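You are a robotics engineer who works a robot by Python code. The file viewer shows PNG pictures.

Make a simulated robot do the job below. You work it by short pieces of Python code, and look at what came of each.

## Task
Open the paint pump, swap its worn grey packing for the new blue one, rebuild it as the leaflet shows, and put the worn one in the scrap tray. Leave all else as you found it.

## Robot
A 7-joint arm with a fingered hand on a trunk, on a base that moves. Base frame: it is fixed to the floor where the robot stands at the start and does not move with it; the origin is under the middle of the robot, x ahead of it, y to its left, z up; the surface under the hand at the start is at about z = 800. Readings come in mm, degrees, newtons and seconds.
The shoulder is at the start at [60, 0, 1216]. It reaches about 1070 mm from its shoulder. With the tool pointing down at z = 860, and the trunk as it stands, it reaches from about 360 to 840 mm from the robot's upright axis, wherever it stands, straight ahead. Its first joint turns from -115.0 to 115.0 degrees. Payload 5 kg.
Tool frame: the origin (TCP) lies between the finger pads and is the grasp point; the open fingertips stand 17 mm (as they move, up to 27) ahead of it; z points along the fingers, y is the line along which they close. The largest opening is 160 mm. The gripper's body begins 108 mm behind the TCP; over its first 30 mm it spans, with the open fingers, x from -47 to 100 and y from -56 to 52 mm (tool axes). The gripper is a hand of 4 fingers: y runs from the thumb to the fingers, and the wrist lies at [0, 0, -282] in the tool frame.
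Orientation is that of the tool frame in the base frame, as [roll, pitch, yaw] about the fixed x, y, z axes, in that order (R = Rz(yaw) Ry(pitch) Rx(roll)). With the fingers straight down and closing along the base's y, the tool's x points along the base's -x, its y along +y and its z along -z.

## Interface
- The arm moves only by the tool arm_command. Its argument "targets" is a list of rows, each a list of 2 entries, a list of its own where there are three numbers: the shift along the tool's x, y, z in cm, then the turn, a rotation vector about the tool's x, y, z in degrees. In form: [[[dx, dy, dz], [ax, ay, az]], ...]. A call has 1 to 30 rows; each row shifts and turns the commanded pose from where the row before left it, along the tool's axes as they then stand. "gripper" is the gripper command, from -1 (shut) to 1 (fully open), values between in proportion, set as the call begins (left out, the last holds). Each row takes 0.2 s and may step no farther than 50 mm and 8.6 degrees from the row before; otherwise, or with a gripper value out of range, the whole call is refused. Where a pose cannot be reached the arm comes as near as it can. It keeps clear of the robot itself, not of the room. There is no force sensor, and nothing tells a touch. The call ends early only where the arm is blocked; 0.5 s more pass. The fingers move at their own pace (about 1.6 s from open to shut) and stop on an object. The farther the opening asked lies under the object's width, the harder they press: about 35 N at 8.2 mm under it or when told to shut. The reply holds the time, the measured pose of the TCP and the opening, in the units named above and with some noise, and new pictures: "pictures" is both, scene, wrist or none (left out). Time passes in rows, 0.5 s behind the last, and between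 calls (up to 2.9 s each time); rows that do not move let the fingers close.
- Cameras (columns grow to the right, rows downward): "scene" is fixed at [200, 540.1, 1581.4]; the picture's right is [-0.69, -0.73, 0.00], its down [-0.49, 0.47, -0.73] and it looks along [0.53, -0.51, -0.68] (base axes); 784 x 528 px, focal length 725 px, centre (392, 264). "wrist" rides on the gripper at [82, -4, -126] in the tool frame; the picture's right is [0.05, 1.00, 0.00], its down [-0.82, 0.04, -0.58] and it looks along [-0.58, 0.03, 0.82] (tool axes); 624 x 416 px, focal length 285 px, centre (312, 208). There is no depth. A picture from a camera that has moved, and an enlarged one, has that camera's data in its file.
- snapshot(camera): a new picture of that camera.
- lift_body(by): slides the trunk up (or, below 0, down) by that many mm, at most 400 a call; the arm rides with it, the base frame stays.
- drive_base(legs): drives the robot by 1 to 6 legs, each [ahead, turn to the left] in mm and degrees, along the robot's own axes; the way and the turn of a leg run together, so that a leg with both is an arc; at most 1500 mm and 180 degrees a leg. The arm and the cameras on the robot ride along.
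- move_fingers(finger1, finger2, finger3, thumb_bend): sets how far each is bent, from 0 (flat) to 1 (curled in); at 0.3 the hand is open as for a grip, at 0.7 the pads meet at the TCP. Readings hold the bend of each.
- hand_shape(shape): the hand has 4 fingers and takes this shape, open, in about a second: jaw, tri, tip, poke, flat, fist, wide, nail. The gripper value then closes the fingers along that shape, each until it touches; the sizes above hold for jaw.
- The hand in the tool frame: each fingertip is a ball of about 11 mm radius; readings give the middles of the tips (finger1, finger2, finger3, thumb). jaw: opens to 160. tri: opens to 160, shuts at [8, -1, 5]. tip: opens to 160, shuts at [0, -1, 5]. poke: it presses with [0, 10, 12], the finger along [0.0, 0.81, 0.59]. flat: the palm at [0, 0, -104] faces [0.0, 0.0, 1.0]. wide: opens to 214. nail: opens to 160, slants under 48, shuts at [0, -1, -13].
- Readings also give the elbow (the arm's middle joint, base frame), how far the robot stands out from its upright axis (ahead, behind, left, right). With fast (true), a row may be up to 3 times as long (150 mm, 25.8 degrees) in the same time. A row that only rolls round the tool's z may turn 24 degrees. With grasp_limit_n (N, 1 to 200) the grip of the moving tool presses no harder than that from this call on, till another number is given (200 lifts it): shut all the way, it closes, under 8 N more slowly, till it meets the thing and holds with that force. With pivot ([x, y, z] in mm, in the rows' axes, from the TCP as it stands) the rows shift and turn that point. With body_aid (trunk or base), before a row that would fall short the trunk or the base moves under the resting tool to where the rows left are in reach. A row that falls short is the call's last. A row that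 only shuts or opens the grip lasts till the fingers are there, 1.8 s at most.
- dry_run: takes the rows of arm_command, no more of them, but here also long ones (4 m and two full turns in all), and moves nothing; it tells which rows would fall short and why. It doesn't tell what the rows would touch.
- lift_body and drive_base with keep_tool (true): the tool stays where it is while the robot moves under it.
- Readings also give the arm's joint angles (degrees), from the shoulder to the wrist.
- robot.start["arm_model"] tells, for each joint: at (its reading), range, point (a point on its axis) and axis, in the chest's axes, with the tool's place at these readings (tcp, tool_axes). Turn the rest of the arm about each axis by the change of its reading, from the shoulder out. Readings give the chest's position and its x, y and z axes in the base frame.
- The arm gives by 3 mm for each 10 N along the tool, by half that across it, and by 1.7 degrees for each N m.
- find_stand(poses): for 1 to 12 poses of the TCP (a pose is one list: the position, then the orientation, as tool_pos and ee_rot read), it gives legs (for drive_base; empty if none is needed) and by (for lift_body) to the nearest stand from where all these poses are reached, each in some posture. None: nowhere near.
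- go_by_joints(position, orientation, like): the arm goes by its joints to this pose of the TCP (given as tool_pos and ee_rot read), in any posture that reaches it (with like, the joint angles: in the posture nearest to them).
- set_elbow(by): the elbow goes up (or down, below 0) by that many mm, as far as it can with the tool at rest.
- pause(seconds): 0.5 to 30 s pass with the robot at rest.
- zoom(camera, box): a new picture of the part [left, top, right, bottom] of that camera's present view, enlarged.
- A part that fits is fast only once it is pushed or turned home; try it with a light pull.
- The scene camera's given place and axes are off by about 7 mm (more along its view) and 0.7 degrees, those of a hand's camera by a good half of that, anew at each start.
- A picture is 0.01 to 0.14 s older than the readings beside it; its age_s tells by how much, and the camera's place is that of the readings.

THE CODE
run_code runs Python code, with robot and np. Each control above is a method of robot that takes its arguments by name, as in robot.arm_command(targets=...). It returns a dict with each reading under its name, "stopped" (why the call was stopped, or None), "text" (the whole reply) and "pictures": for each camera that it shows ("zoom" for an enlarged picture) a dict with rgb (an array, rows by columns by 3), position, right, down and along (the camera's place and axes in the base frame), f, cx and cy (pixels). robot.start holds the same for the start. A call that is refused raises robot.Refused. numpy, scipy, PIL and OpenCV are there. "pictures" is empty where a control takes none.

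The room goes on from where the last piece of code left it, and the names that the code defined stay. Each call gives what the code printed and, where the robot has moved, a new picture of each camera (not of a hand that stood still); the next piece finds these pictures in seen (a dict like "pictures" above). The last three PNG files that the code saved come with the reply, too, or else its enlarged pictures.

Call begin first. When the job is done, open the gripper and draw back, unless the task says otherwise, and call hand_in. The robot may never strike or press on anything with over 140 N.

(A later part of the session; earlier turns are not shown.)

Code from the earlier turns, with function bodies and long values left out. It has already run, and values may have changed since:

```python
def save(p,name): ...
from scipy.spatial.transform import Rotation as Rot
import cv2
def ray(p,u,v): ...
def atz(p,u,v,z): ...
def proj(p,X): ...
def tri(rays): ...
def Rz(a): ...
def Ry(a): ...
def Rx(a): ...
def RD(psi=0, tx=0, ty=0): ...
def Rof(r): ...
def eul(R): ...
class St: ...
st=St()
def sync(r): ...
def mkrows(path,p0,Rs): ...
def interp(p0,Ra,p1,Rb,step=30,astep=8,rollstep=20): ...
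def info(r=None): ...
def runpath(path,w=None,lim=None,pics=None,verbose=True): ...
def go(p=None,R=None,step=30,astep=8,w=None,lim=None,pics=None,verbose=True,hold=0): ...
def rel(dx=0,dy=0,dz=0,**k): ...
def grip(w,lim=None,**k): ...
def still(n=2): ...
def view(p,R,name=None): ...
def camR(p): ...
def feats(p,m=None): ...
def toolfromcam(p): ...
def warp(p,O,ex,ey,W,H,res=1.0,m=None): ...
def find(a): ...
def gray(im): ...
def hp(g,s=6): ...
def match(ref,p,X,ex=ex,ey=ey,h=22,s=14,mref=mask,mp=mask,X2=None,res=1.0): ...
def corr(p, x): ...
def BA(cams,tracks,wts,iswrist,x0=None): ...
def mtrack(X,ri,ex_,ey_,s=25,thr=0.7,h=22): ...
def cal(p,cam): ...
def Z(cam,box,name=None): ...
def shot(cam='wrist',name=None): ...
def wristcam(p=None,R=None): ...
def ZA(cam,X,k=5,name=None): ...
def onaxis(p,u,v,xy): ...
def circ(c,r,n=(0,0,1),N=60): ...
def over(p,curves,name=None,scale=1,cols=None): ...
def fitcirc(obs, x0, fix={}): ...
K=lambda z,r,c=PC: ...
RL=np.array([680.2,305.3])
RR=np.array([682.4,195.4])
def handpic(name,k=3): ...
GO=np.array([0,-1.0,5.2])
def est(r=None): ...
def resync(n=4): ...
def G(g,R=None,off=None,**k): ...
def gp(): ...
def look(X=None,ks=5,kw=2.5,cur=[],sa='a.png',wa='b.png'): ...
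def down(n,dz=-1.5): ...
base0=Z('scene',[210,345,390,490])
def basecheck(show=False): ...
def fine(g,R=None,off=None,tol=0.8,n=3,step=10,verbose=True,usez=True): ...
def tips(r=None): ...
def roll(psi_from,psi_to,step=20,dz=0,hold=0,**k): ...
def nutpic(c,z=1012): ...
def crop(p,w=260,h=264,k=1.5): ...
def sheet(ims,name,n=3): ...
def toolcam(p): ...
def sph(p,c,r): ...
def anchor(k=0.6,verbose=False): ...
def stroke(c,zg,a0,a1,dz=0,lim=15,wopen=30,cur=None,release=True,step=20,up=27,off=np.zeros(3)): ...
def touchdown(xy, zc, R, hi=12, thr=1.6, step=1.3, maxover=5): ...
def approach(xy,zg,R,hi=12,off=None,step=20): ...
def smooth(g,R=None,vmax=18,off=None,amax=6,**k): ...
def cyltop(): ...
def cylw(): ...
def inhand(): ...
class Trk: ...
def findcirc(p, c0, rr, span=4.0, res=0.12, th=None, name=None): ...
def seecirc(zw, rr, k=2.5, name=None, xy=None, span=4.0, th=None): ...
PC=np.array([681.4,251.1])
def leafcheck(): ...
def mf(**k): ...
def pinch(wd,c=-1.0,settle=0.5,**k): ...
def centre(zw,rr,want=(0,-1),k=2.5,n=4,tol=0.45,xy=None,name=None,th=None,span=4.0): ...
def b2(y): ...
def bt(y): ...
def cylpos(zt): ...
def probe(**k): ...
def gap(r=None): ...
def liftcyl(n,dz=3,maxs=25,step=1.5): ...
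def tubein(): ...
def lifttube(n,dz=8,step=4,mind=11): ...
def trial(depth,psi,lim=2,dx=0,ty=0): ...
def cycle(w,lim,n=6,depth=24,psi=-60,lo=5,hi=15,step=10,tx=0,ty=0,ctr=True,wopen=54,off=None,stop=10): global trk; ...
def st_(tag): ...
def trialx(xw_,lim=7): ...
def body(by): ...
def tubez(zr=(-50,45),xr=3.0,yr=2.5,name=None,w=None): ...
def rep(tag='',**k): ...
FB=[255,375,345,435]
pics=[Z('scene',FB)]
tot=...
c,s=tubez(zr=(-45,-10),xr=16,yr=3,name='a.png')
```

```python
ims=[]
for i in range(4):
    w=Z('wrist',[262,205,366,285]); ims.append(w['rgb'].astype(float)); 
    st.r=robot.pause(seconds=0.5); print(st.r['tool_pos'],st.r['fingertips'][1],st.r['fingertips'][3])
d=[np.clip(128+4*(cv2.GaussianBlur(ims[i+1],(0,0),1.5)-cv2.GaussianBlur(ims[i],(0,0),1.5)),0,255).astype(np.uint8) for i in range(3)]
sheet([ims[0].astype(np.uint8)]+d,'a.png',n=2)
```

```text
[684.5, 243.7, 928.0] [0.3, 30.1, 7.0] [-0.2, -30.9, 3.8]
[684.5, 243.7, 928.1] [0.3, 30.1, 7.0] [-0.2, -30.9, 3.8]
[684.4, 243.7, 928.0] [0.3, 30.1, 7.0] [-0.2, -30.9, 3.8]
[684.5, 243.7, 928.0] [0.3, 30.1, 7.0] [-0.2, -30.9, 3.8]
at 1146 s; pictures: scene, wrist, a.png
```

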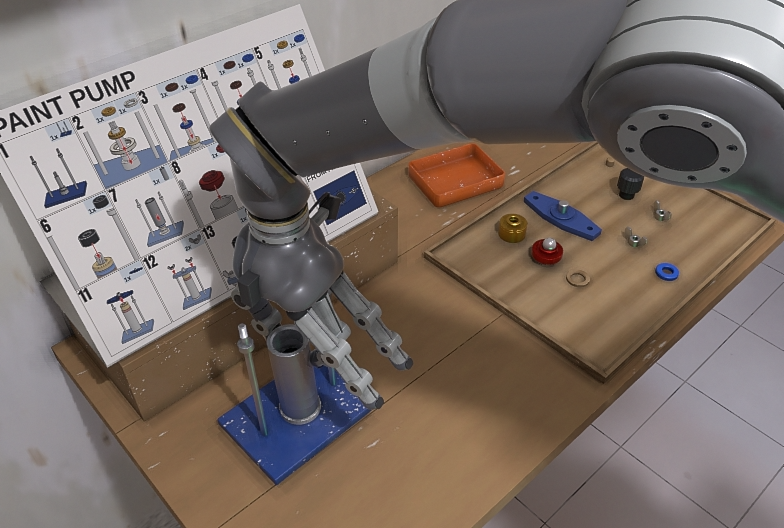

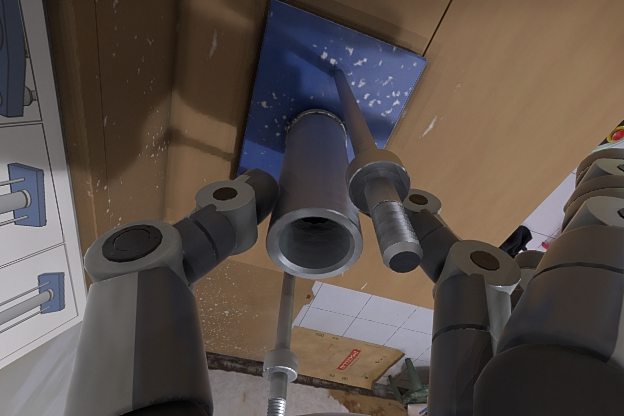

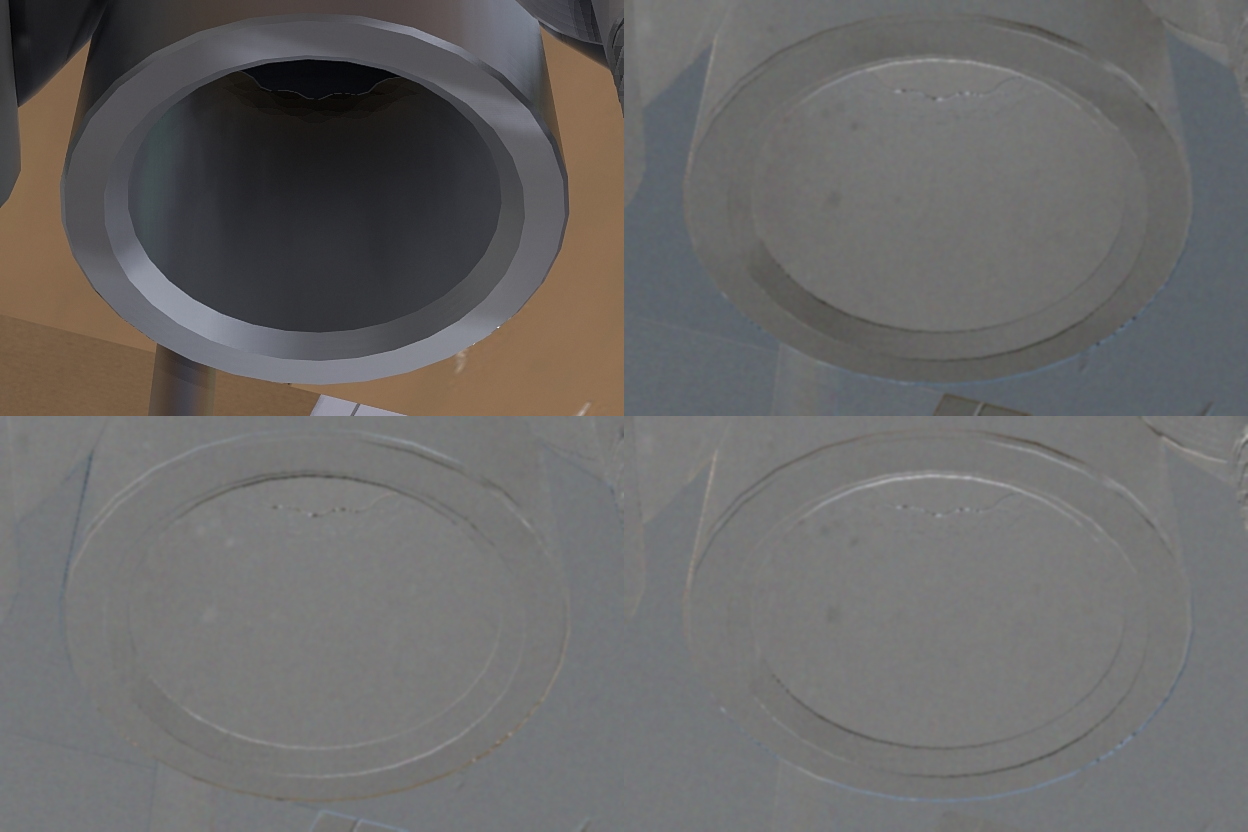

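```python
pinch(42,c=-0.3); pinch(60,c=-0.3)
info(); c=rep('open')
basecheck()
anchor(0.5,True); G([*gp()[:2],1080],RD(106),step=25)
roll(-254,-89,step=24); anchor(0.7,True)
print(st.r['joint angles'],st.r['elbow'],st.r['trunk travel left (down, up)'])
print([(j['range']) for j in robot.start['arm_model']['joints']] if 'joints' in robot.start['arm_model'] else robot.start['arm_model'])
def dry(poses):
    path=[];p,R=st.p,st.R
    for g,Q in poses:
        q=np.array(g,float)-Q@GO; path.append((q,Q))
    r=robot.dry_run(targets=mkrows(path,st.p,st.R)); print(r['text']); return r
dry([([681,253,1080],RD(-89,0,45)),([681,253,1080],RD(-89,0,87)),([681,253,890],RD(-89,0,87)),([681,253,1080],RD(-89,0,87)),([500,330,1080],RD(-89,0,87)),([500,330,868],RD(-89,0,87))])
```

```text
pinch 42.0 gap 44.0 mid -1.2 [-0.1, 31.8, 6.3] [0.2, -35.2, 4.2]
pinch 60.0 gap 63.5 mid 0.8 [0.3, 43.5, 7.0] [-0.3, -43.0, 5.4]
t1152 pos [682.9, 251.8, 925.3] err [0.78 1.05 0.09] rerr [ 0.17 -0.18  0.09] w 156.3 tips [0.3, 43.5, 7.0] [-0.3, -43.0, 5.4] 
open gap 63.5 w 156.3 X [ -2.8  -0.8 -25.5] 5.04 depth 30.7 lift -0.0 [0.3, 43.5, 7.0] [-0.3, -43.0, 5.4]
base shift [None, [-0.77, 2.27], [-0.65, 2.02]]
anchor [ 0.22  0.35 -0.82] [ 0.15 -0.18  0.07]
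t1154 pos [684.2, 248.3, 1085.1] err [ 1.97 -2.63 -0.1 ] rerr [ 0.18 -0.26  0.1 ] w 156.3 tips [0.3, 43.5, 7.0] [-0.3, -43.0, 5.4] 
t1156 pos [681.7, 250.1, 1086.0] err [-0.53 -0.83  0.8 ] rerr [ 0.21 -0.5   0.5 ] w 156.3 tips [0.3, 43.5, 7.0] [-0.3, -43.0, 5.4] 
anchor [-1.04 -1.23  0.5 ] [ 0.19 -0.42  0.46]
[-20.2, 42.1, 2.9, 69.8, -24.8, 80.0, -1.1] [330.7, 100.2, 1477.6] [-829.0, 161.0]
{'at': [9.86, 9.57, 10.45, 108.23, -22.41, 73.43, -109.11], 'range': [[-112.0, 112.0], [-18.0, 155.0], [-147.0, 147.0], [2.0, 147.0], [-164.0, 164.0], [-164.0, 164.0], [-172.0, 172.0]], 'point': [[60.0, -0.1, -99.9], [60.0, -0.1, 0.1], [79.0, -3.4, 114.5], [162.3, -10.6, 375.1], [292.1, -8.9, 351.8], [528.9, -3.3, 227.8], [528.9, -3.3, 157.8]], 'axis': [[0.0, 0.0001, -1.0], [0.1713, 0.9852, 0.0001], [0.1638, -0.0285, 0.9861], [-0.0077, 0.9995, 0.0302], [0.8857, 0.0208, -0.4638], [0.2836, 0.8183, -0.5], [0.0001, 0.0001, -1.0]], 'slides': [False, False, False, False, False, False, False], 'tcp': [528.9, -3.3, -54.0], 'tool_axes': [[-1.0, 0.0, -0.0001], [0.0, 1.0, 0.0001], [0.0001, 0.0001, -1.0]]}
every row is in reach
fingertips at the last pose, as now bent (base frame): [[627.0, 314.0, 899.0], [545.0, 333.0, 868.0], [625.0, 312.0, 839.0], [459.0, 330.0, 868.0]]
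at 1155 s; pictures: scene, wrist, 1825_zoom.png, 1826_zoom.png
```

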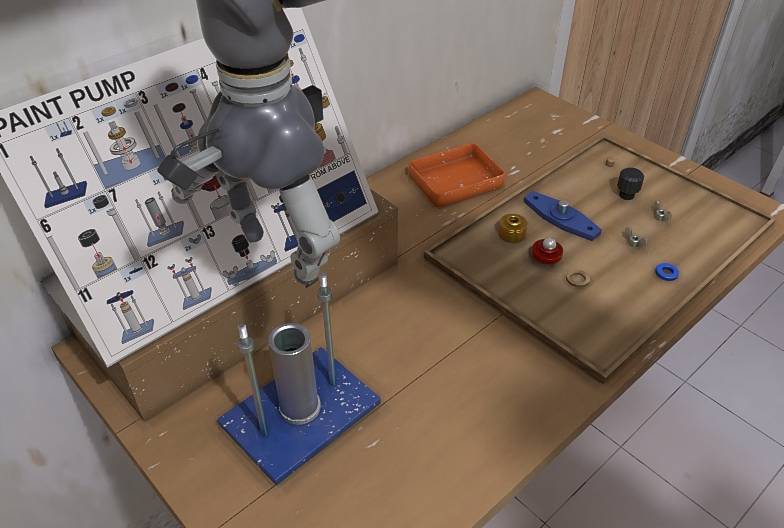

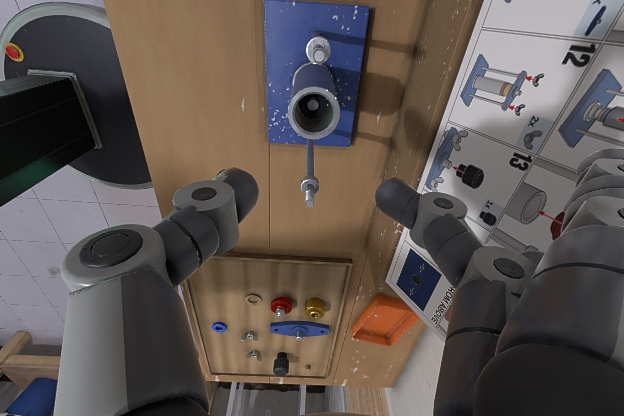

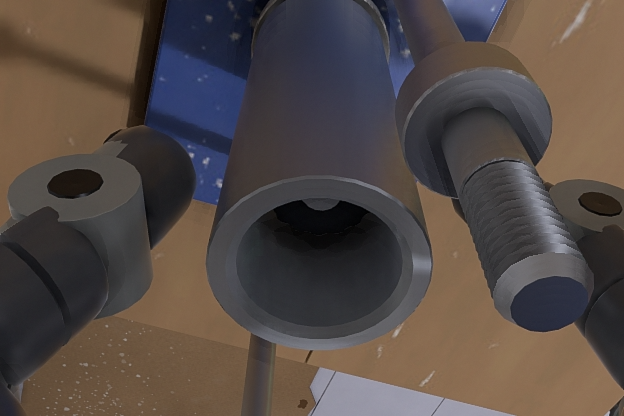

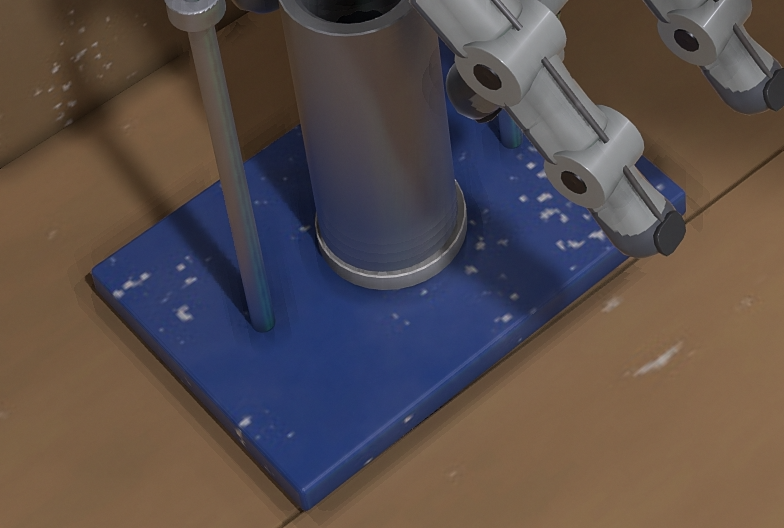

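```python
PC=np.array([680.7,253.2]); RL=np.array(RL)+[-0.7,2.1]; RR=np.array(RR)+[-0.7,2.1]
G([*PC,1095],RD(-89),verbose=False)
st.r=robot.hand_shape(shape='jaw'); grip(68,lim=15,hold=3)
RS=RD(-89,0,88)
G([*PC,1095],RS,hold=1); anchor(0.7,True)
print(st.r['joint angles'],st.r['elbow'],st.r['trunk travel left (down, up)'],st.r['fingertips'])
```

```text
t1160 pos [681.9, 253.8, 1101.0] err [0.2  0.58 0.8 ] rerr [-0.2  0.2 -0. ] w 67.3 tips [0.1, 44.0, 6.5] [-0.1, -45.9, 3.5] 
t1163 pos [682.8, 247.9, 1096.3] err [ 1.01 -0.12  1.12] rerr [ 0.  -0.1  0.2] w 67.5 tips [0.1, 44.0, 6.5] [-0.1, -45.9, 3.5] 
anchor [ 0.08 -0.44  0.71] [ 0.05 -0.12  0.11]
[31.3, 69.4, 44.6, 82.3, 29.2, 77.7, -63.2] [393.3, -170.3, 1327.7] [-829.0, 161.0] [[30.4, 43.5, 6.8], [0.1, 44.0, 6.5], [-29.8, 44.5, 6.0], [-0.1, -45.9, 3.5]]
at 1163 s; pictures: scene, wrist
```

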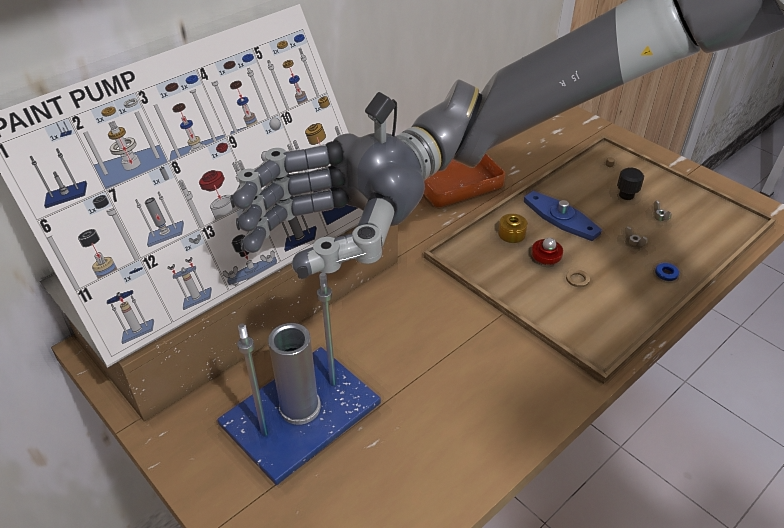

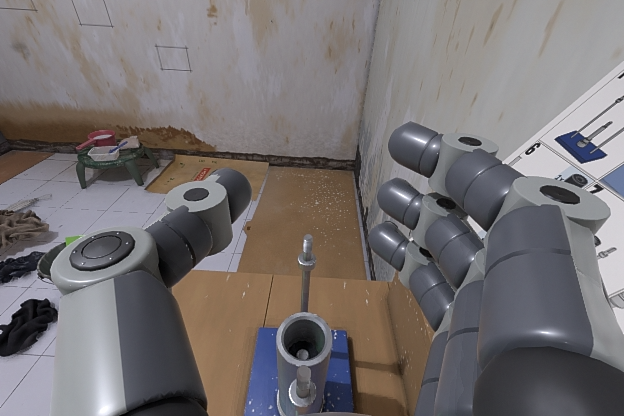

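```python
G([*PC,1095],RS,hold=1,verbose=False); anchor(0.5,True)
body(-100); info()
a=shot('wrist','a.png')
body(-50); info()
b=ZA('scene',[681,200,930],2.5,'b.png')
```

```text
anchor [-0.33  0.59 -0.53] [ 0.01 -0.14  0.06]
t1165 pos [682.9, 248.2, 996.2] err [ 1.27 -0.12  1.29] rerr [ 0.   -0.06 -0.01] w 67.5 tips [0.1, 44.0, 6.5] [-0.1, -45.9, 3.5] 
t1166 pos [683.0, 248.3, 945.3] err [ 1.37 -0.02  0.39] rerr [ 0.   -0.05 -0.01] w 67.5 tips [0.1, 44.0, 6.5] [-0.1, -45.9, 3.5]
at 1166 s; pictures: scene, wrist, a.png, b.png
```

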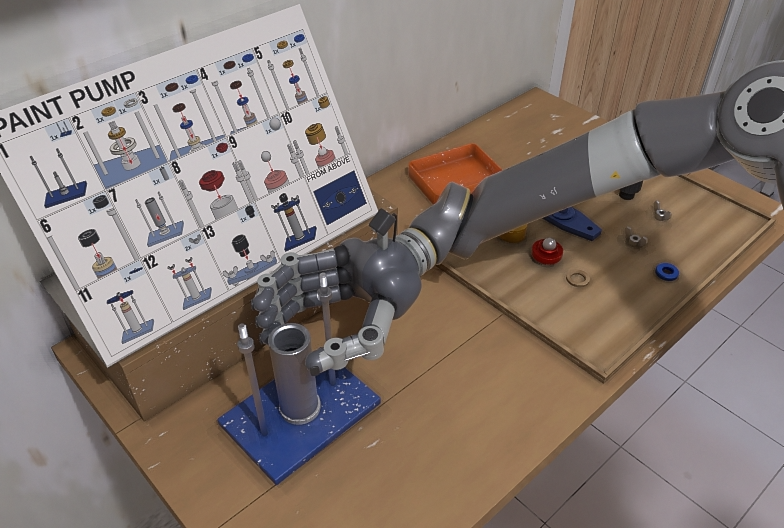

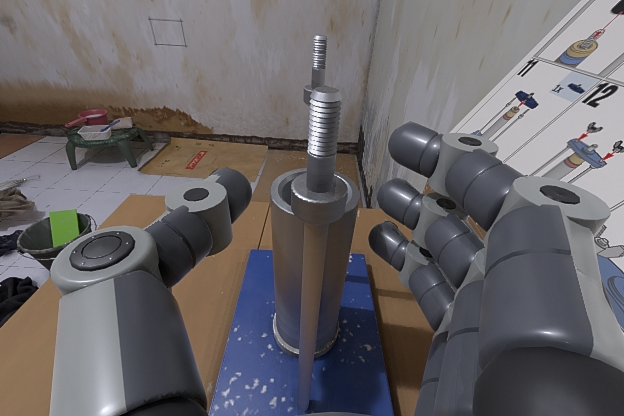

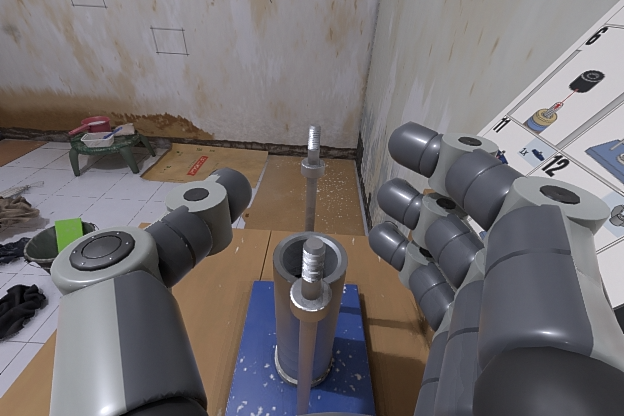

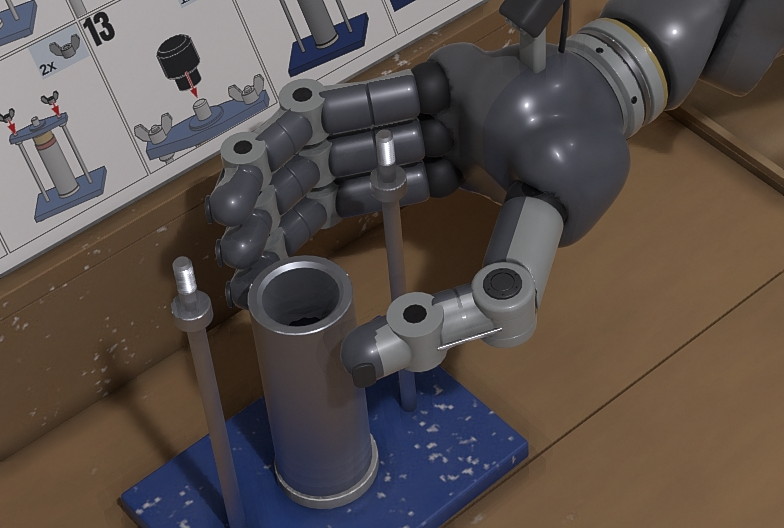

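```python
body(-57); info(); q,Q=est(); print(q+Q@GO, Rot.from_matrix(Q@RS.T).as_rotvec(degrees=True))
w=Z('wrist',[162,120,462,320+0])
w=Z('wrist',[132,100,492,340])
def cylcur(c,z0,z1,r,cam):
    o=cam['position'][:2]-c; d=np.linalg.norm(o); a=np.arctan2(o[1],o[0]); b=np.arccos(r/d)
    return [np.array([[c[0]+r*np.cos(a+s*b),c[1]+r*np.sin(a+s*b),z] for z in np.linspace(z0,z1,20)]) for s in (1,-1)]
over(w,[circ([*PC,950.5],23.6),circ([*PC,824],23.6)]+cylcur(PC,824,950.5,23.6,w),'a.png',1.6)
b=ZA('scene',[681,200,880],2.5,'b.png')
```

```text
t1168 pos [681.7, 246.8, 888.5] err [ 0.07 -1.52  0.59] rerr [-0.1  -0.06 -0.01] w 67.5 tips [0.1, 44.0, 6.5] [-0.1, -45.9, 3.5] 
[680.15 252.1  887.84] [-0.07 -0.1   0.05]
at 1168 s; pictures: scene, wrist, a.png, b.png
```

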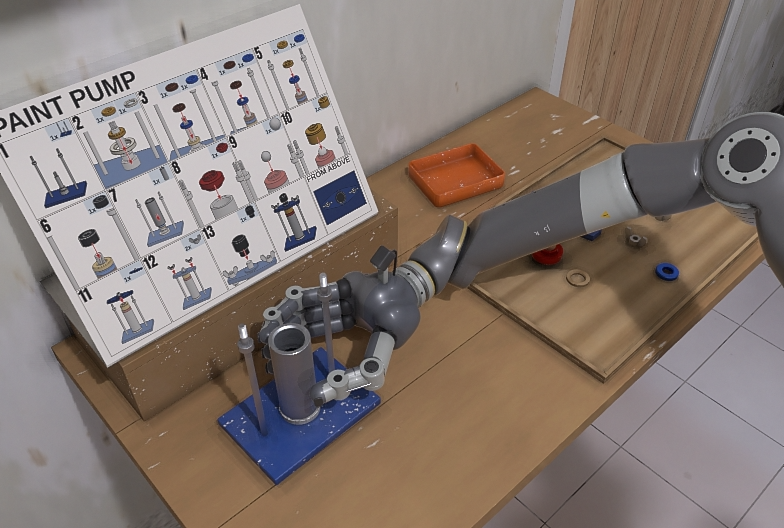

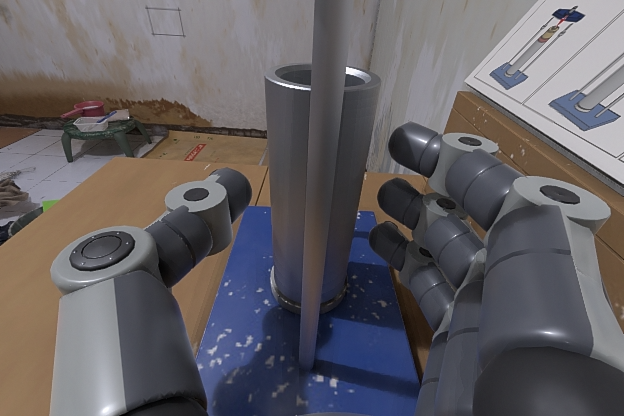

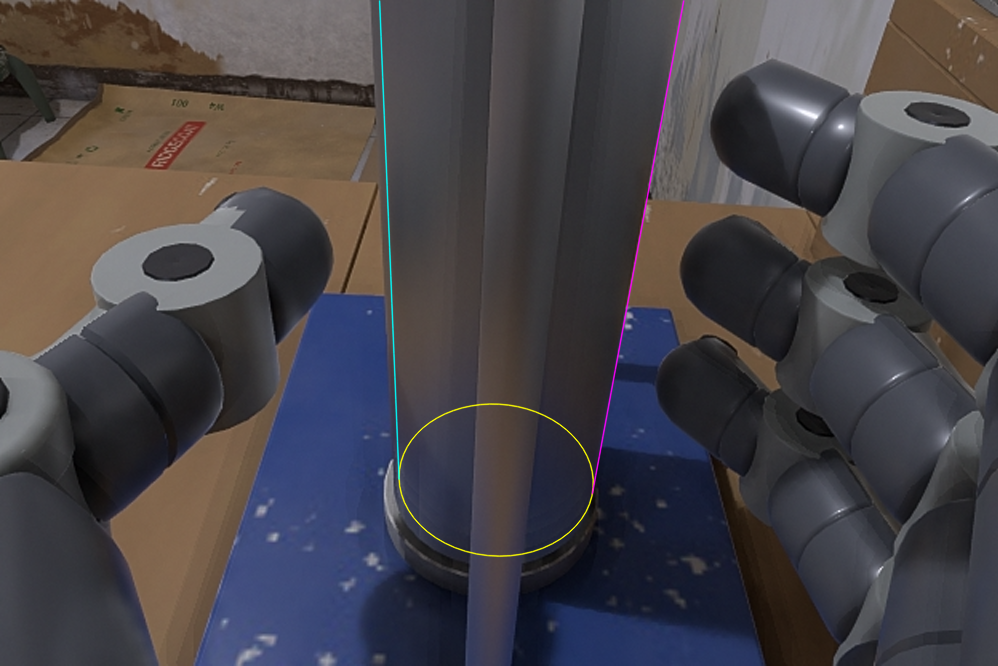

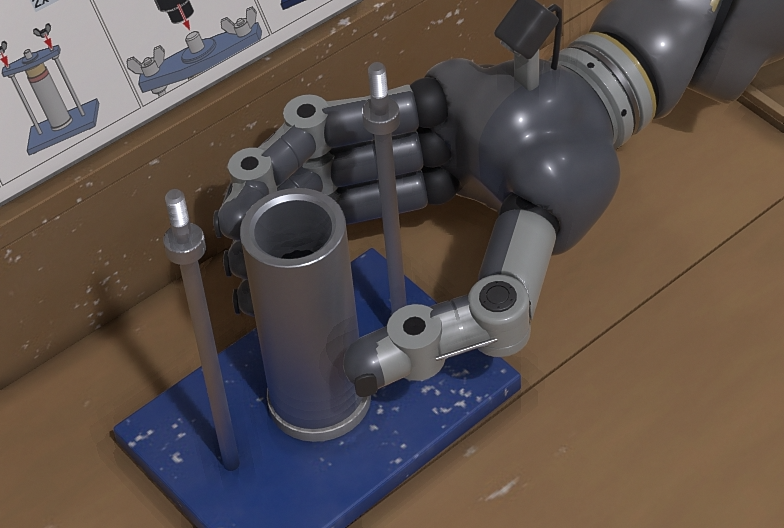

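```python
def edgescore(w,cam,curves_fn,C,sig=1.2,cap=10):
    # curves_fn(C)-> list of arrays (n,m,3) of polyline points
    f=cv2.GaussianBlur(w['rgb'].astype(np.float32),(0,0),sig)
    gx=cv2.Sobel(f,cv2.CV_32F,1,0)/8; gy=cv2.Sobel(f,cv2.CV_32F,0,1)/8
    out=[]
    for i in range(0,len(C),8000):
        s=0
        for P in curves_fn(C[i:i+8000]):
            d=P-cam['position']; a=d@cam['along']; uv=np.stack([cam['cx']+cam['f']*(d@cam['right'])/a, cam['cy']+cam['f']*(d@cam['down'])/a],-1)-0.5
            tn=np.gradient(uv,axis=1); n=np.stack([tn[...,1],-tn[...,0]],-1); n/=np.linalg.norm(n,axis=-1,keepdims=True)+1e-9
            U=uv[...,0].astype(np.float32);V=uv[...,1].astype(np.float32)
            a=cv2.remap(gx,U,V,cv2.INTER_LINEAR); b=cv2.remap(gy,U,V,cv2.INTER_LINEAR)
            gr=np.linalg.norm(a*n[...,:1]+b*n[...,1:],axis=-1); gt=np.linalg.norm(-a*n[...,1:]+b*n[...,:1],axis=-1)
            s=s+np.sqrt(np.clip(gr-gt,0,cap)).mean(1)
        out.append(s)
    return np.concatenate(out)
def grid(c,*sp): return np.array(c,float)+np.stack(np.meshgrid(*[np.arange(-a,a+1e-6,b) if a>0 else np.zeros(1) for a,b in sp],indexing='ij'),-1).reshape(-1,len(sp))
UPT=RS.T@np.array([0,0,1.]); FWT=np.cross(UPT,[0,1,0])
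def sidetube(h0=63,hr=30,name=None):
    # params: height of top above pinch centre, y, along, tilt_y(deg)
    w=Z('wrist',[102,30,522,310]); wt=toolcam(w); ey=np.array([0,1.,0])
    t=np.radians(np.arange(0,360,6.)); ring=np.cos(t)[:,None]*ey+np.sin(t)[:,None]*FWT
    def fn(C):
        c=GO+C[:,1:2]*ey+C[:,2:3]*FWT; ax=UPT+np.radians(C[:,3:4])*ey
        top=c+ax*C[:,0:1]; o=wt['position']-c; oy=o@ey; of=o@FWT; d=np.hypot(oy,of); a=np.arctan2(of,oy); b=np.arccos(23.6/d); L=np.linspace(3,100,40)
        cur=[top[:,None]+ring[None]*19.53, top[:,None]+ring[None]*23.4]
        for s in (1,-1):
            e=23.6*(np.cos(a+s*b)[:,None]*ey+np.sin(a+s*b)[:,None]*FWT); cur.append((top+e)[:,None]-ax[:,None]*L[None,:,None])
        return cur
    C=grid([h0,0,0,0],(0,1),(4,0.3),(8,1),(2,0.4)); c=C[edgescore(w,wt,lambda C:fn(C)[2:],C).argmax()]
    C=grid(c,(hr,0.4),(0,1),(0,1),(0,1)); c=C[edgescore(w,wt,lambda C:fn(C)[:2],C).argmax()]
    C=grid(c,(.8,0.2),(0.3,0.1),(1.5,0.3),(0.3,0.1)); s=edgescore(w,wt,fn,C); c=C[s.argmax()]
    if name: over(wt,[k[0] for k in fn(c[None])],name,1.5)
    return c,round(float(s.max()),1)
def rs(tag='',**k):
    c,s=sidetube(**k); f=st.r['fingertips']; print(tag,'gap',gap(),'h,y,fw,tilt',c,s,'tips',[round(x[1],1) for x in f],st.r['tool_pos']); return c
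c=rs('open',name='a.png')
```

```text
open gap 66.9 h,y,fw,tilt [59.6  0.2 -0.4  0.2] 9.8 tips [43.5, 44.0, 44.5, -45.9] [681.7, 246.8, 888.5]
at 1168 s; pictures: a.png
```

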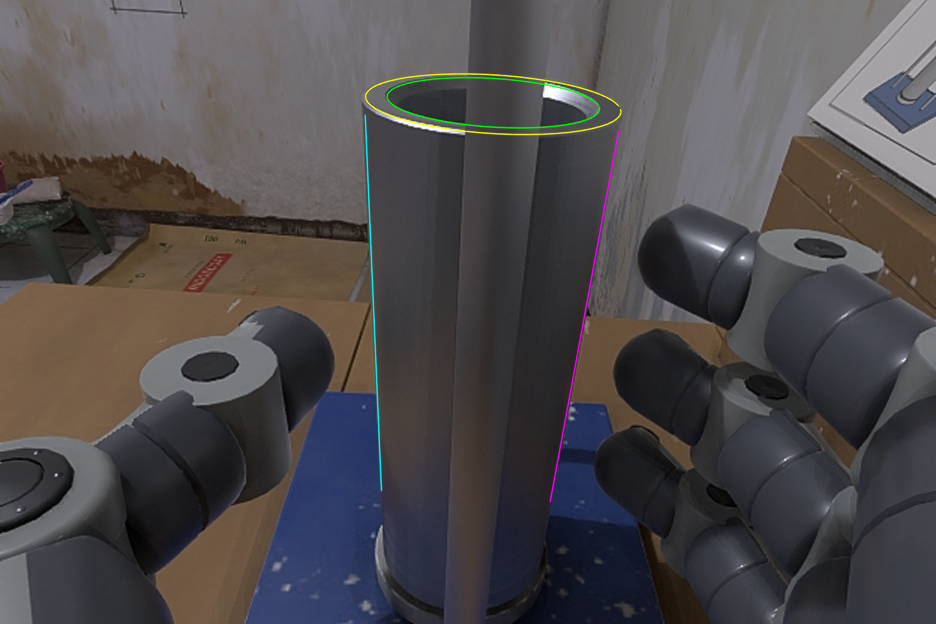

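```python
grip(0,lim=15,hold=8); c=rs('closed'); h00=c[0]; tot=0
for i in range(7):
    body(10); tot+=10; c=rs('%d'%tot,h0=c[0]-10,hr=20)
    if h00-c[0]>20 or abs(c[2])>5: break
b=ZA('scene',[681,250,900],3,'b.png')
```

```text
t1170 pos [681.5, 247.1, 888.0] err [-0.13 -1.22  0.09] rerr [-0.   -0.02 -0.01] w 43.2 tips [0.0, 31.8, 7.0] [0.2, -33.9, 3.9] 
closed gap 42.7 h,y,fw,tilt [60.6 -0.  -1.   0.2] 9.5 tips [32.1, 31.8, 32.0, -33.9] [681.5, 247.1, 888.0]
10 gap 38.2 h,y,fw,tilt [58.6  0.1 -0.5  0.2] 8.5 tips [30.1, 30.3, 29.1, -30.9] [682.8, 247.7, 897.8]
20 gap 36.7 h,y,fw,tilt [58.6 -0.3 -0.3  0.3] 7.7 tips [28.7, 28.8, 29.1, -30.9] [682.7, 247.7, 907.0]
30 gap 36.7 h,y,fw,tilt [58.4 -0.3 -0.3  0.5] 8.1 tips [28.7, 28.8, 29.1, -30.9] [682.5, 247.4, 918.9]
40 gap 36.7 h,y,fw,tilt [58.4 -0.3 -0.3  0.5] 9.0 tips [28.7, 28.8, 29.1, -30.9] [683.3, 248.2, 926.7]
50 gap 38.3 h,y,fw,tilt [57.2 -0.4  3.5  0.4] 7.6 tips [28.7, 28.8, 29.1, -32.5] [683.2, 247.6, 937.6]
60 gap 23.9 h,y,fw,tilt [42.6 -4.1  7.5 -1.5] 4.6 tips [22.9, 24.1, 26.3, -22.8] [683.9, 238.2, 952.3]
at 1175 s; pictures: scene, wrist, b.png
```

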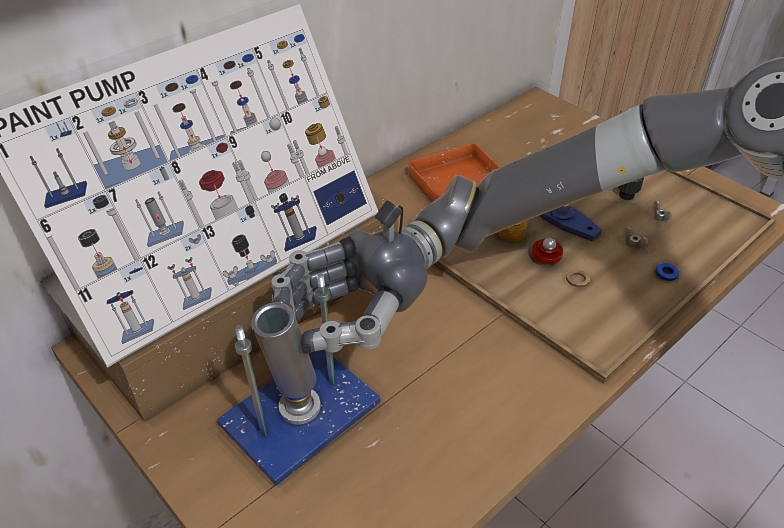

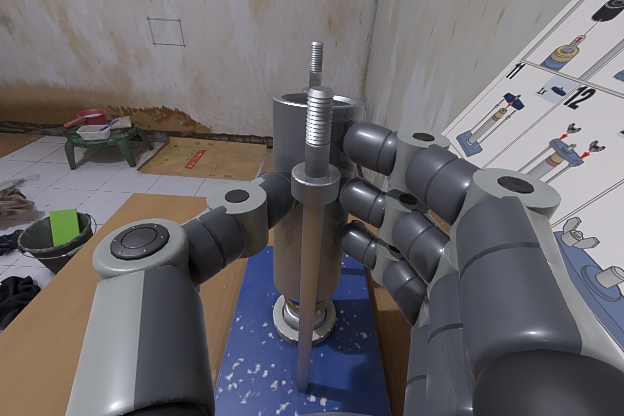

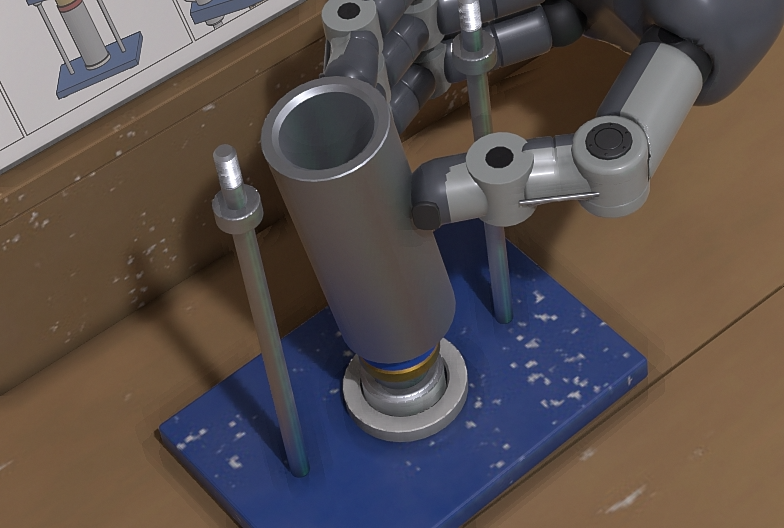

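```python
basecheck()
grip(33,hold=2); b1=ZA('scene',[681,250,900],3); 
grip(41,hold=2); b2_=ZA('scene',[681,250,900],3); 
grip(68,hold=3); b3=ZA('scene',[681,250,900],3); basecheck()
sheet([b['rgb'],b1['rgb'],b2_['rgb'],b3['rgb']],'a.png',n=2)
```

```text
base shift [[0.23, 1.75], [-0.63, 2.72], [-0.54, 2.46]]
t1176 pos [683.7, 243.5, 950.0] err [ 2.07 -4.82  2.09] rerr [ 0.    0.18 -0.02] w 35.5 tips [0.6, 28.0, 6.6] [0.2, -29.3, 2.9] 
t1178 pos [682.7, 248.7, 948.3] err [1.07 0.38 0.39] rerr [-0.09 -0.12  0.19] w 41.4 tips [-0.1, 32.5, 6.7] [-0.4, -34.2, 4.3] 
t1179 pos [681.3, 247.9, 948.8] err [-0.33 -0.42  0.89] rerr [ 0.   -0.04  0.09] w 66.9 tips [0.5, 43.8, 7.1] [-0.2, -46.4, 4.4] 
base shift [[-1.33, 6.1], [0.05, 6.19], [0.16, 5.28]]
at 1179 s; pictures: scene, wrist, a.png
```

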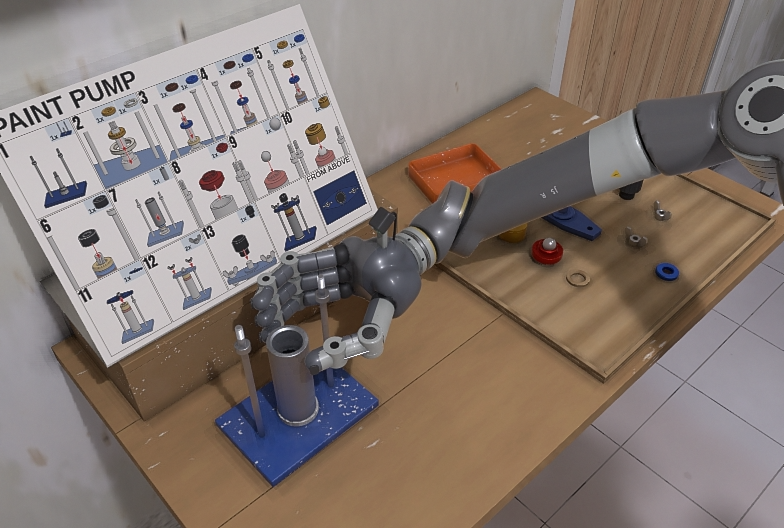

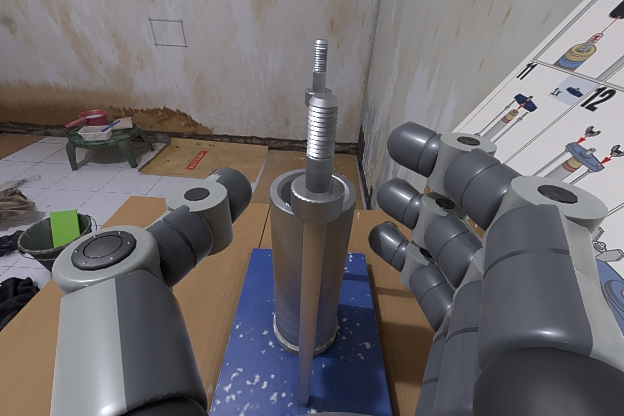

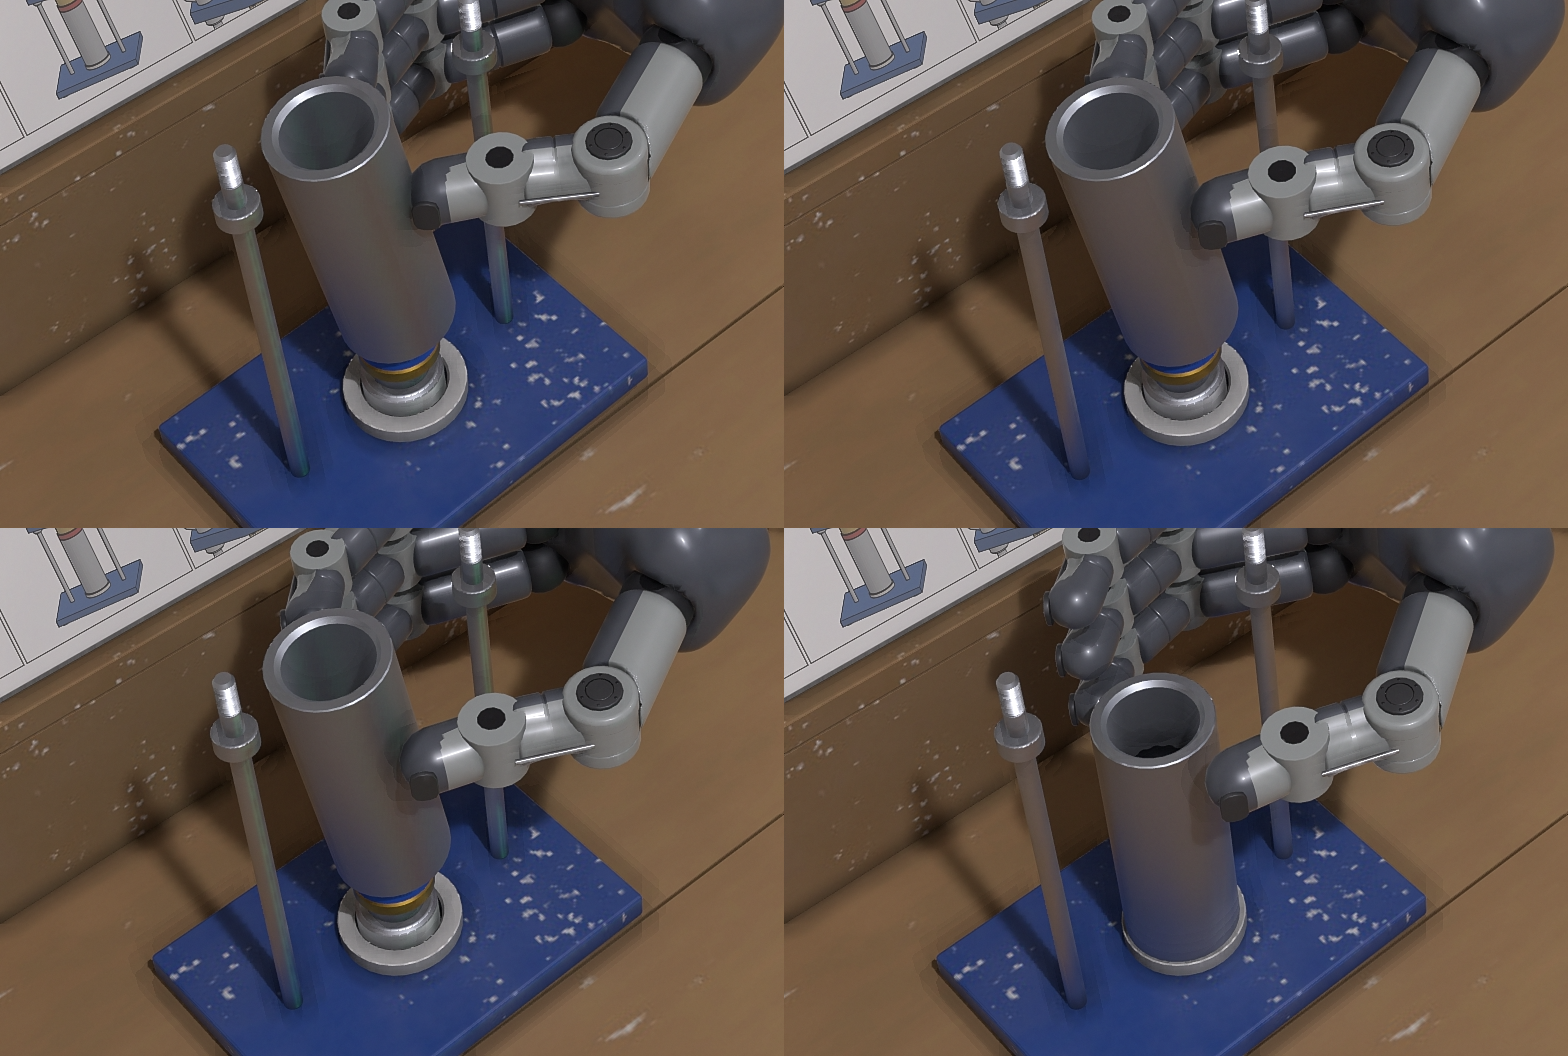

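```python
PC=np.array([681.1,257.0]); RL=RL+[0.2,3.9]; RR=RR+[0.9,3.7]
body(-45); c=rs('open',h0=45)
def recentre(h0,want=(0,0),n=3):
    for i in range(n):
        c=rs('ctr',h0=h0,hr=12); d=np.array([c[1]-want[0],c[2]-want[1]])
        if abs(d[0])<0.45 and abs(d[1])<0.7: break
        if i<n-1: go(st.p+st.R@(0.9*(d[0]*np.array([0,1.,0])+d[1]*FWT)),hold=1,verbose=False)
    return c
c=recentre(45,n=4)
grip(0,lim=12,hold=8); c=rs('closed',h0=c[0],hr=6); tot=0
for i in range(7):
    body(-2); tot-=2; c=rs('%d'%tot,h0=c[0],hr=6); q,Q=est(); print('   lag',q-st.p, Rot.from_matrix(Q@st.R.T).as_rotvec(degrees=True))
    if abs(c[2])>4: break
```

```text
open gap 67.2 h,y,fw,tilt [45.8 -0.7  1.8  0.1] 9.7 tips [43.8, 43.8, 44.8, -46.4] [682.2, 247.8, 902.6]
ctr gap 67.2 h,y,fw,tilt [46.2 -0.6  2.1 -0. ] 9.5 tips [43.8, 43.8, 44.8, -46.4] [682.2, 247.8, 902.6]
ctr gap 67.2 h,y,fw,tilt [45.2 -0.5 -1.  -0. ] 9.4 tips [43.8, 43.8, 44.8, -46.4] [682.0, 250.3, 904.5]
ctr gap 67.2 h,y,fw,tilt [45.2  0.1  0.  -0.1] 9.5 tips [43.8, 43.8, 44.8, -46.4] [681.3, 249.1, 903.3]
t1185 pos [680.8, 242.2, 903.8] err [ 0.18 -7.09  0.89] rerr [-0.1   0.02  0.08] w 15.3 tips [-0.1, 22.6, 7.4] [0.0, -14.4, 4.3] 
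closed gap 14.0 h,y,fw,tilt [51.4 -2.8  0.5 -0.3] 3.4 tips [31.3, 22.6, 22.0, -14.4] [680.8, 242.2, 903.8]
-2 gap 6.1 h,y,fw,tilt [53.   4.   7.2  1.3] 4.4 tips [28.2, 17.9, 18.4, -11.2] [682.1, 243.5, 902.7]
   lag [ 0.92 -6.15  1.02] [ 0.02 -0.05 -0.32]
at 1186 s; pictures: scene, wrist, 1884_zoom.png, 1886_zoom.png, 1888_zoom.png
```

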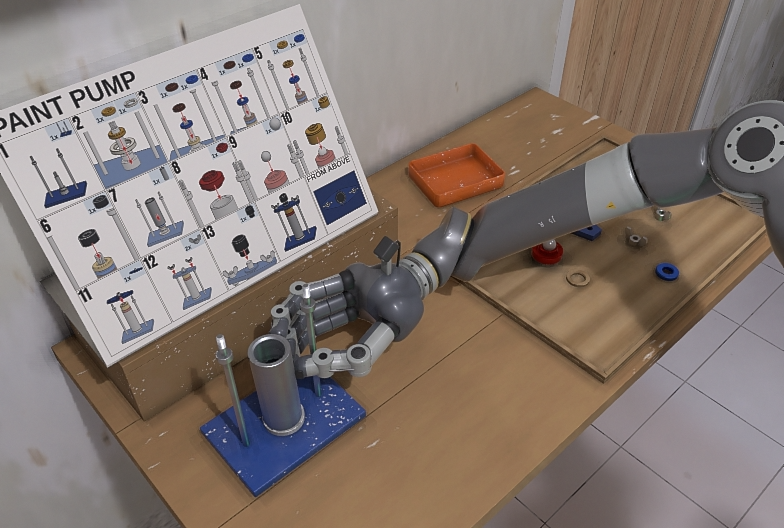

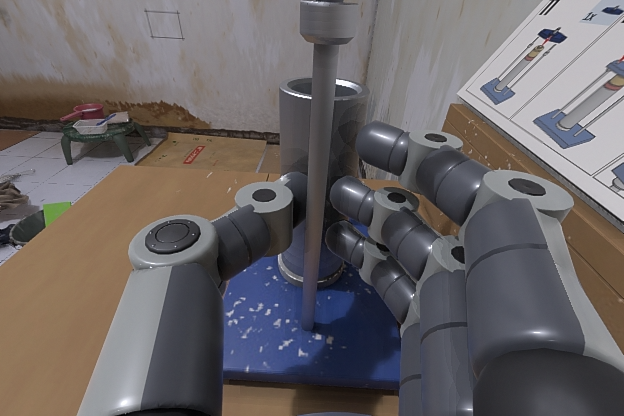

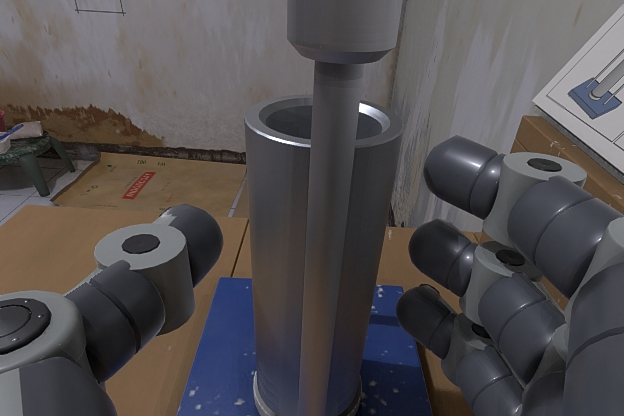

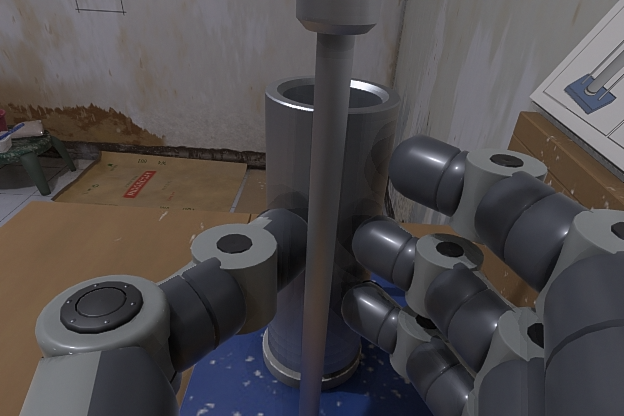

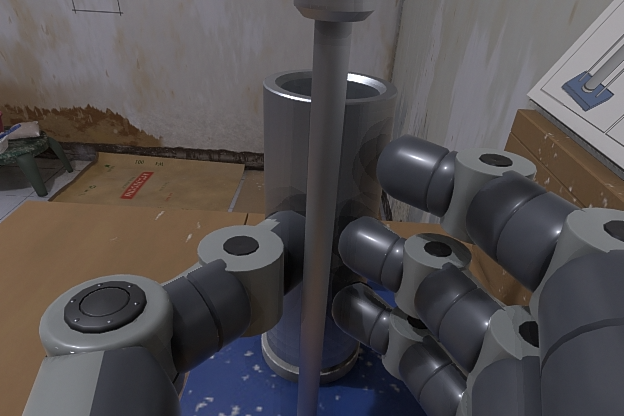

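```python
grip(70,hold=5); body(190); info()
b=Z('scene',[180,310,400,505],'b.png')
def basepose(guess=(0,28),b=None):
    b=b or Z('scene',[180,345,400,505]); A=[];B=[]
    for X in ([645,190,817.8],[640,312,817.8],[718,318,817.8],[650,215,817.8],[642,285,817.8]):
        X=np.array(X); m=match(base0,b,X,mref=None,mp=None,res=0.3,h=55,s=40,X2=X+[*guess,0])
        if m is not None and m[1]>0.55: A.append(X[:2]); B.append(atz(b,*m[0],817.8)[:2])
    A=np.array(A);B=np.array(B); print(len(A),(B-A).round(1).tolist())
    a=A-A.mean(0);bb=B-B.mean(0); th=np.arctan2((a[:,0]*bb[:,1]-a[:,1]*bb[:,0]).sum(),(a*bb).sum()); Q=np.array([[np.cos(th),-np.sin(th)],[np.sin(th),np.cos(th)]])
    f=lambda p:Q@(np.array(p)-A.mean(0))+B.mean(0)
    print('turn %.2f'%np.degrees(th),'PC',f([681.4,251.1]),'RL',f([680.2,305.3]),'RR',f([682.4,195.4])); return f,np.degrees(th)
f,th=basepose()
```

```text
t1188 pos [680.7, 249.5, 902.7] err [0.08 0.21 1.79] rerr [-0.1  -0.03 -0.51] w 70.1 tips [0.1, 46.0, 6.4] [0.7, -48.3, 3.9] 
t1191 pos [680.8, 250.4, 1090.6] err [ 0.18  1.11 -0.31] rerr [-0.1  -0.04 -0.41] w 70.1 tips [0.1, 46.0, 6.4] [0.7, -48.3, 3.9] 
5 [[-1.6, 28.4], [3.3, 28.3], [3.2, 25.5], [-1.1, 28.2], [1.3, 28.1]]
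turn -2.23 PC [681.88 277.95] RL [682.79 332.15] RR [680.71 222.25]
at 1191 s; pictures: scene, wrist, b.png
```

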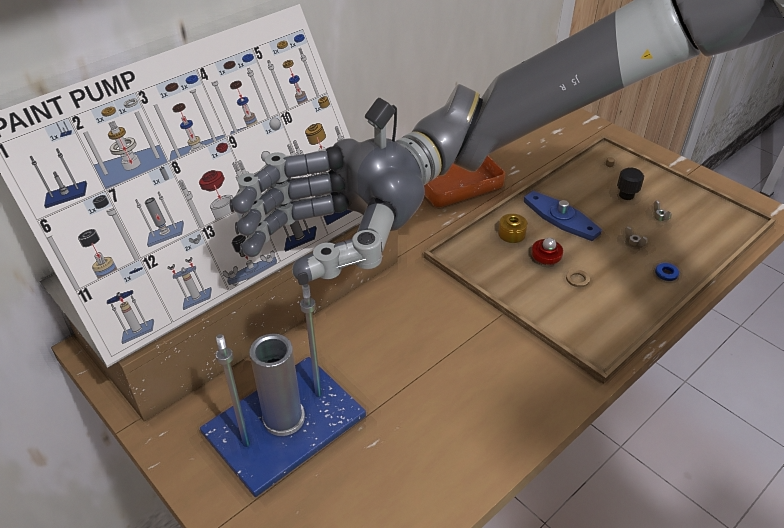

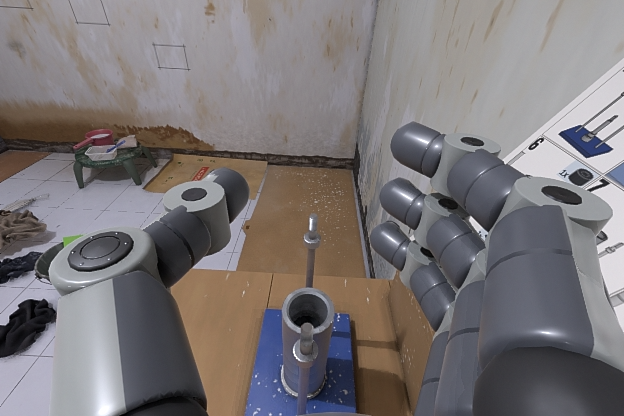

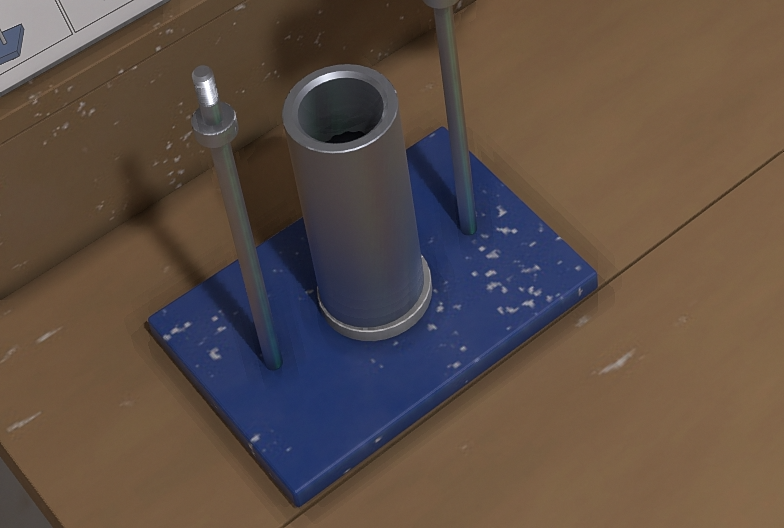

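```python
PC=np.array([681.9,278.0]); RL=np.array([682.8,332.2]); RR=np.array([680.7,222.3])
G([*PC,1095],RD(-91),verbose=False)
body(40); G([*PC,1095],RD(-91),verbose=False)
st.r=robot.hand_shape(shape='tip'); grip(58,lim=25,hold=3,verbose=False)
roll(-91,-256,step=24); anchor(0.7,True)
RV=RD(104)
print(st.r['joint angles'],st.r['trunk travel left (down, up)'])
G([*PC,1030],RV,hold=1,verbose=False); anchor(0.7,True)
G([*PC,958],RV,step=20,hold=1); anchor(0.6,True)
c=centre(950.8,(18.8,20.4),want=(0,-1),k=2.5,name='a.png'); q,Q=est(); print(q+Q@c, tubez())
```

```text
t1203 pos [682.8, 280.3, 1101.0] err [-0.1   2.32  0.8 ] rerr [ 0.07  0.12 -0.7 ] w 58.5 tips [-0.6, 39.5, 5.7] [0.2, -42.2, 3.5] 
anchor [0.33 1.89 0.3 ] [ 0.18  0.07 -0.64]
[-42.2, 49.8, -33.6, 66.9, 2.8, 83.7, 152.0] [-865.0, 125.0]
anchor [-0.24  0.19  2.08] [ 0.14  0.21 -0.02]
t1206 pos [681.7, 277.3, 962.1] err [ 0.77 -0.46 -1.1 ] rerr [-0.19 -0.05 -0.  ] w 58.5 tips [-0.6, 39.5, 5.7] [0.2, -42.2, 3.5] 
anchor [ 0.32 -0.8  -1.99] [-0.25 -0.09 -0.03]
centre [-0.4  -2.42 10.4 ] [(19.52, 2.14)]
centre [-0.48 -2.58 10.86] [(19.52, 2.08)]
centre [-1.61  0.38 11.4 ] [(19.16, 1.93)]
centre [ 0.42 -0.79 11.08] [(19.16, 1.84)]
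[682.66 279.34 950.8 ] (array([ 1.8, -1.2, 10.3]), 4.88)
at 1208 s; pictures: scene, wrist, a.png
```

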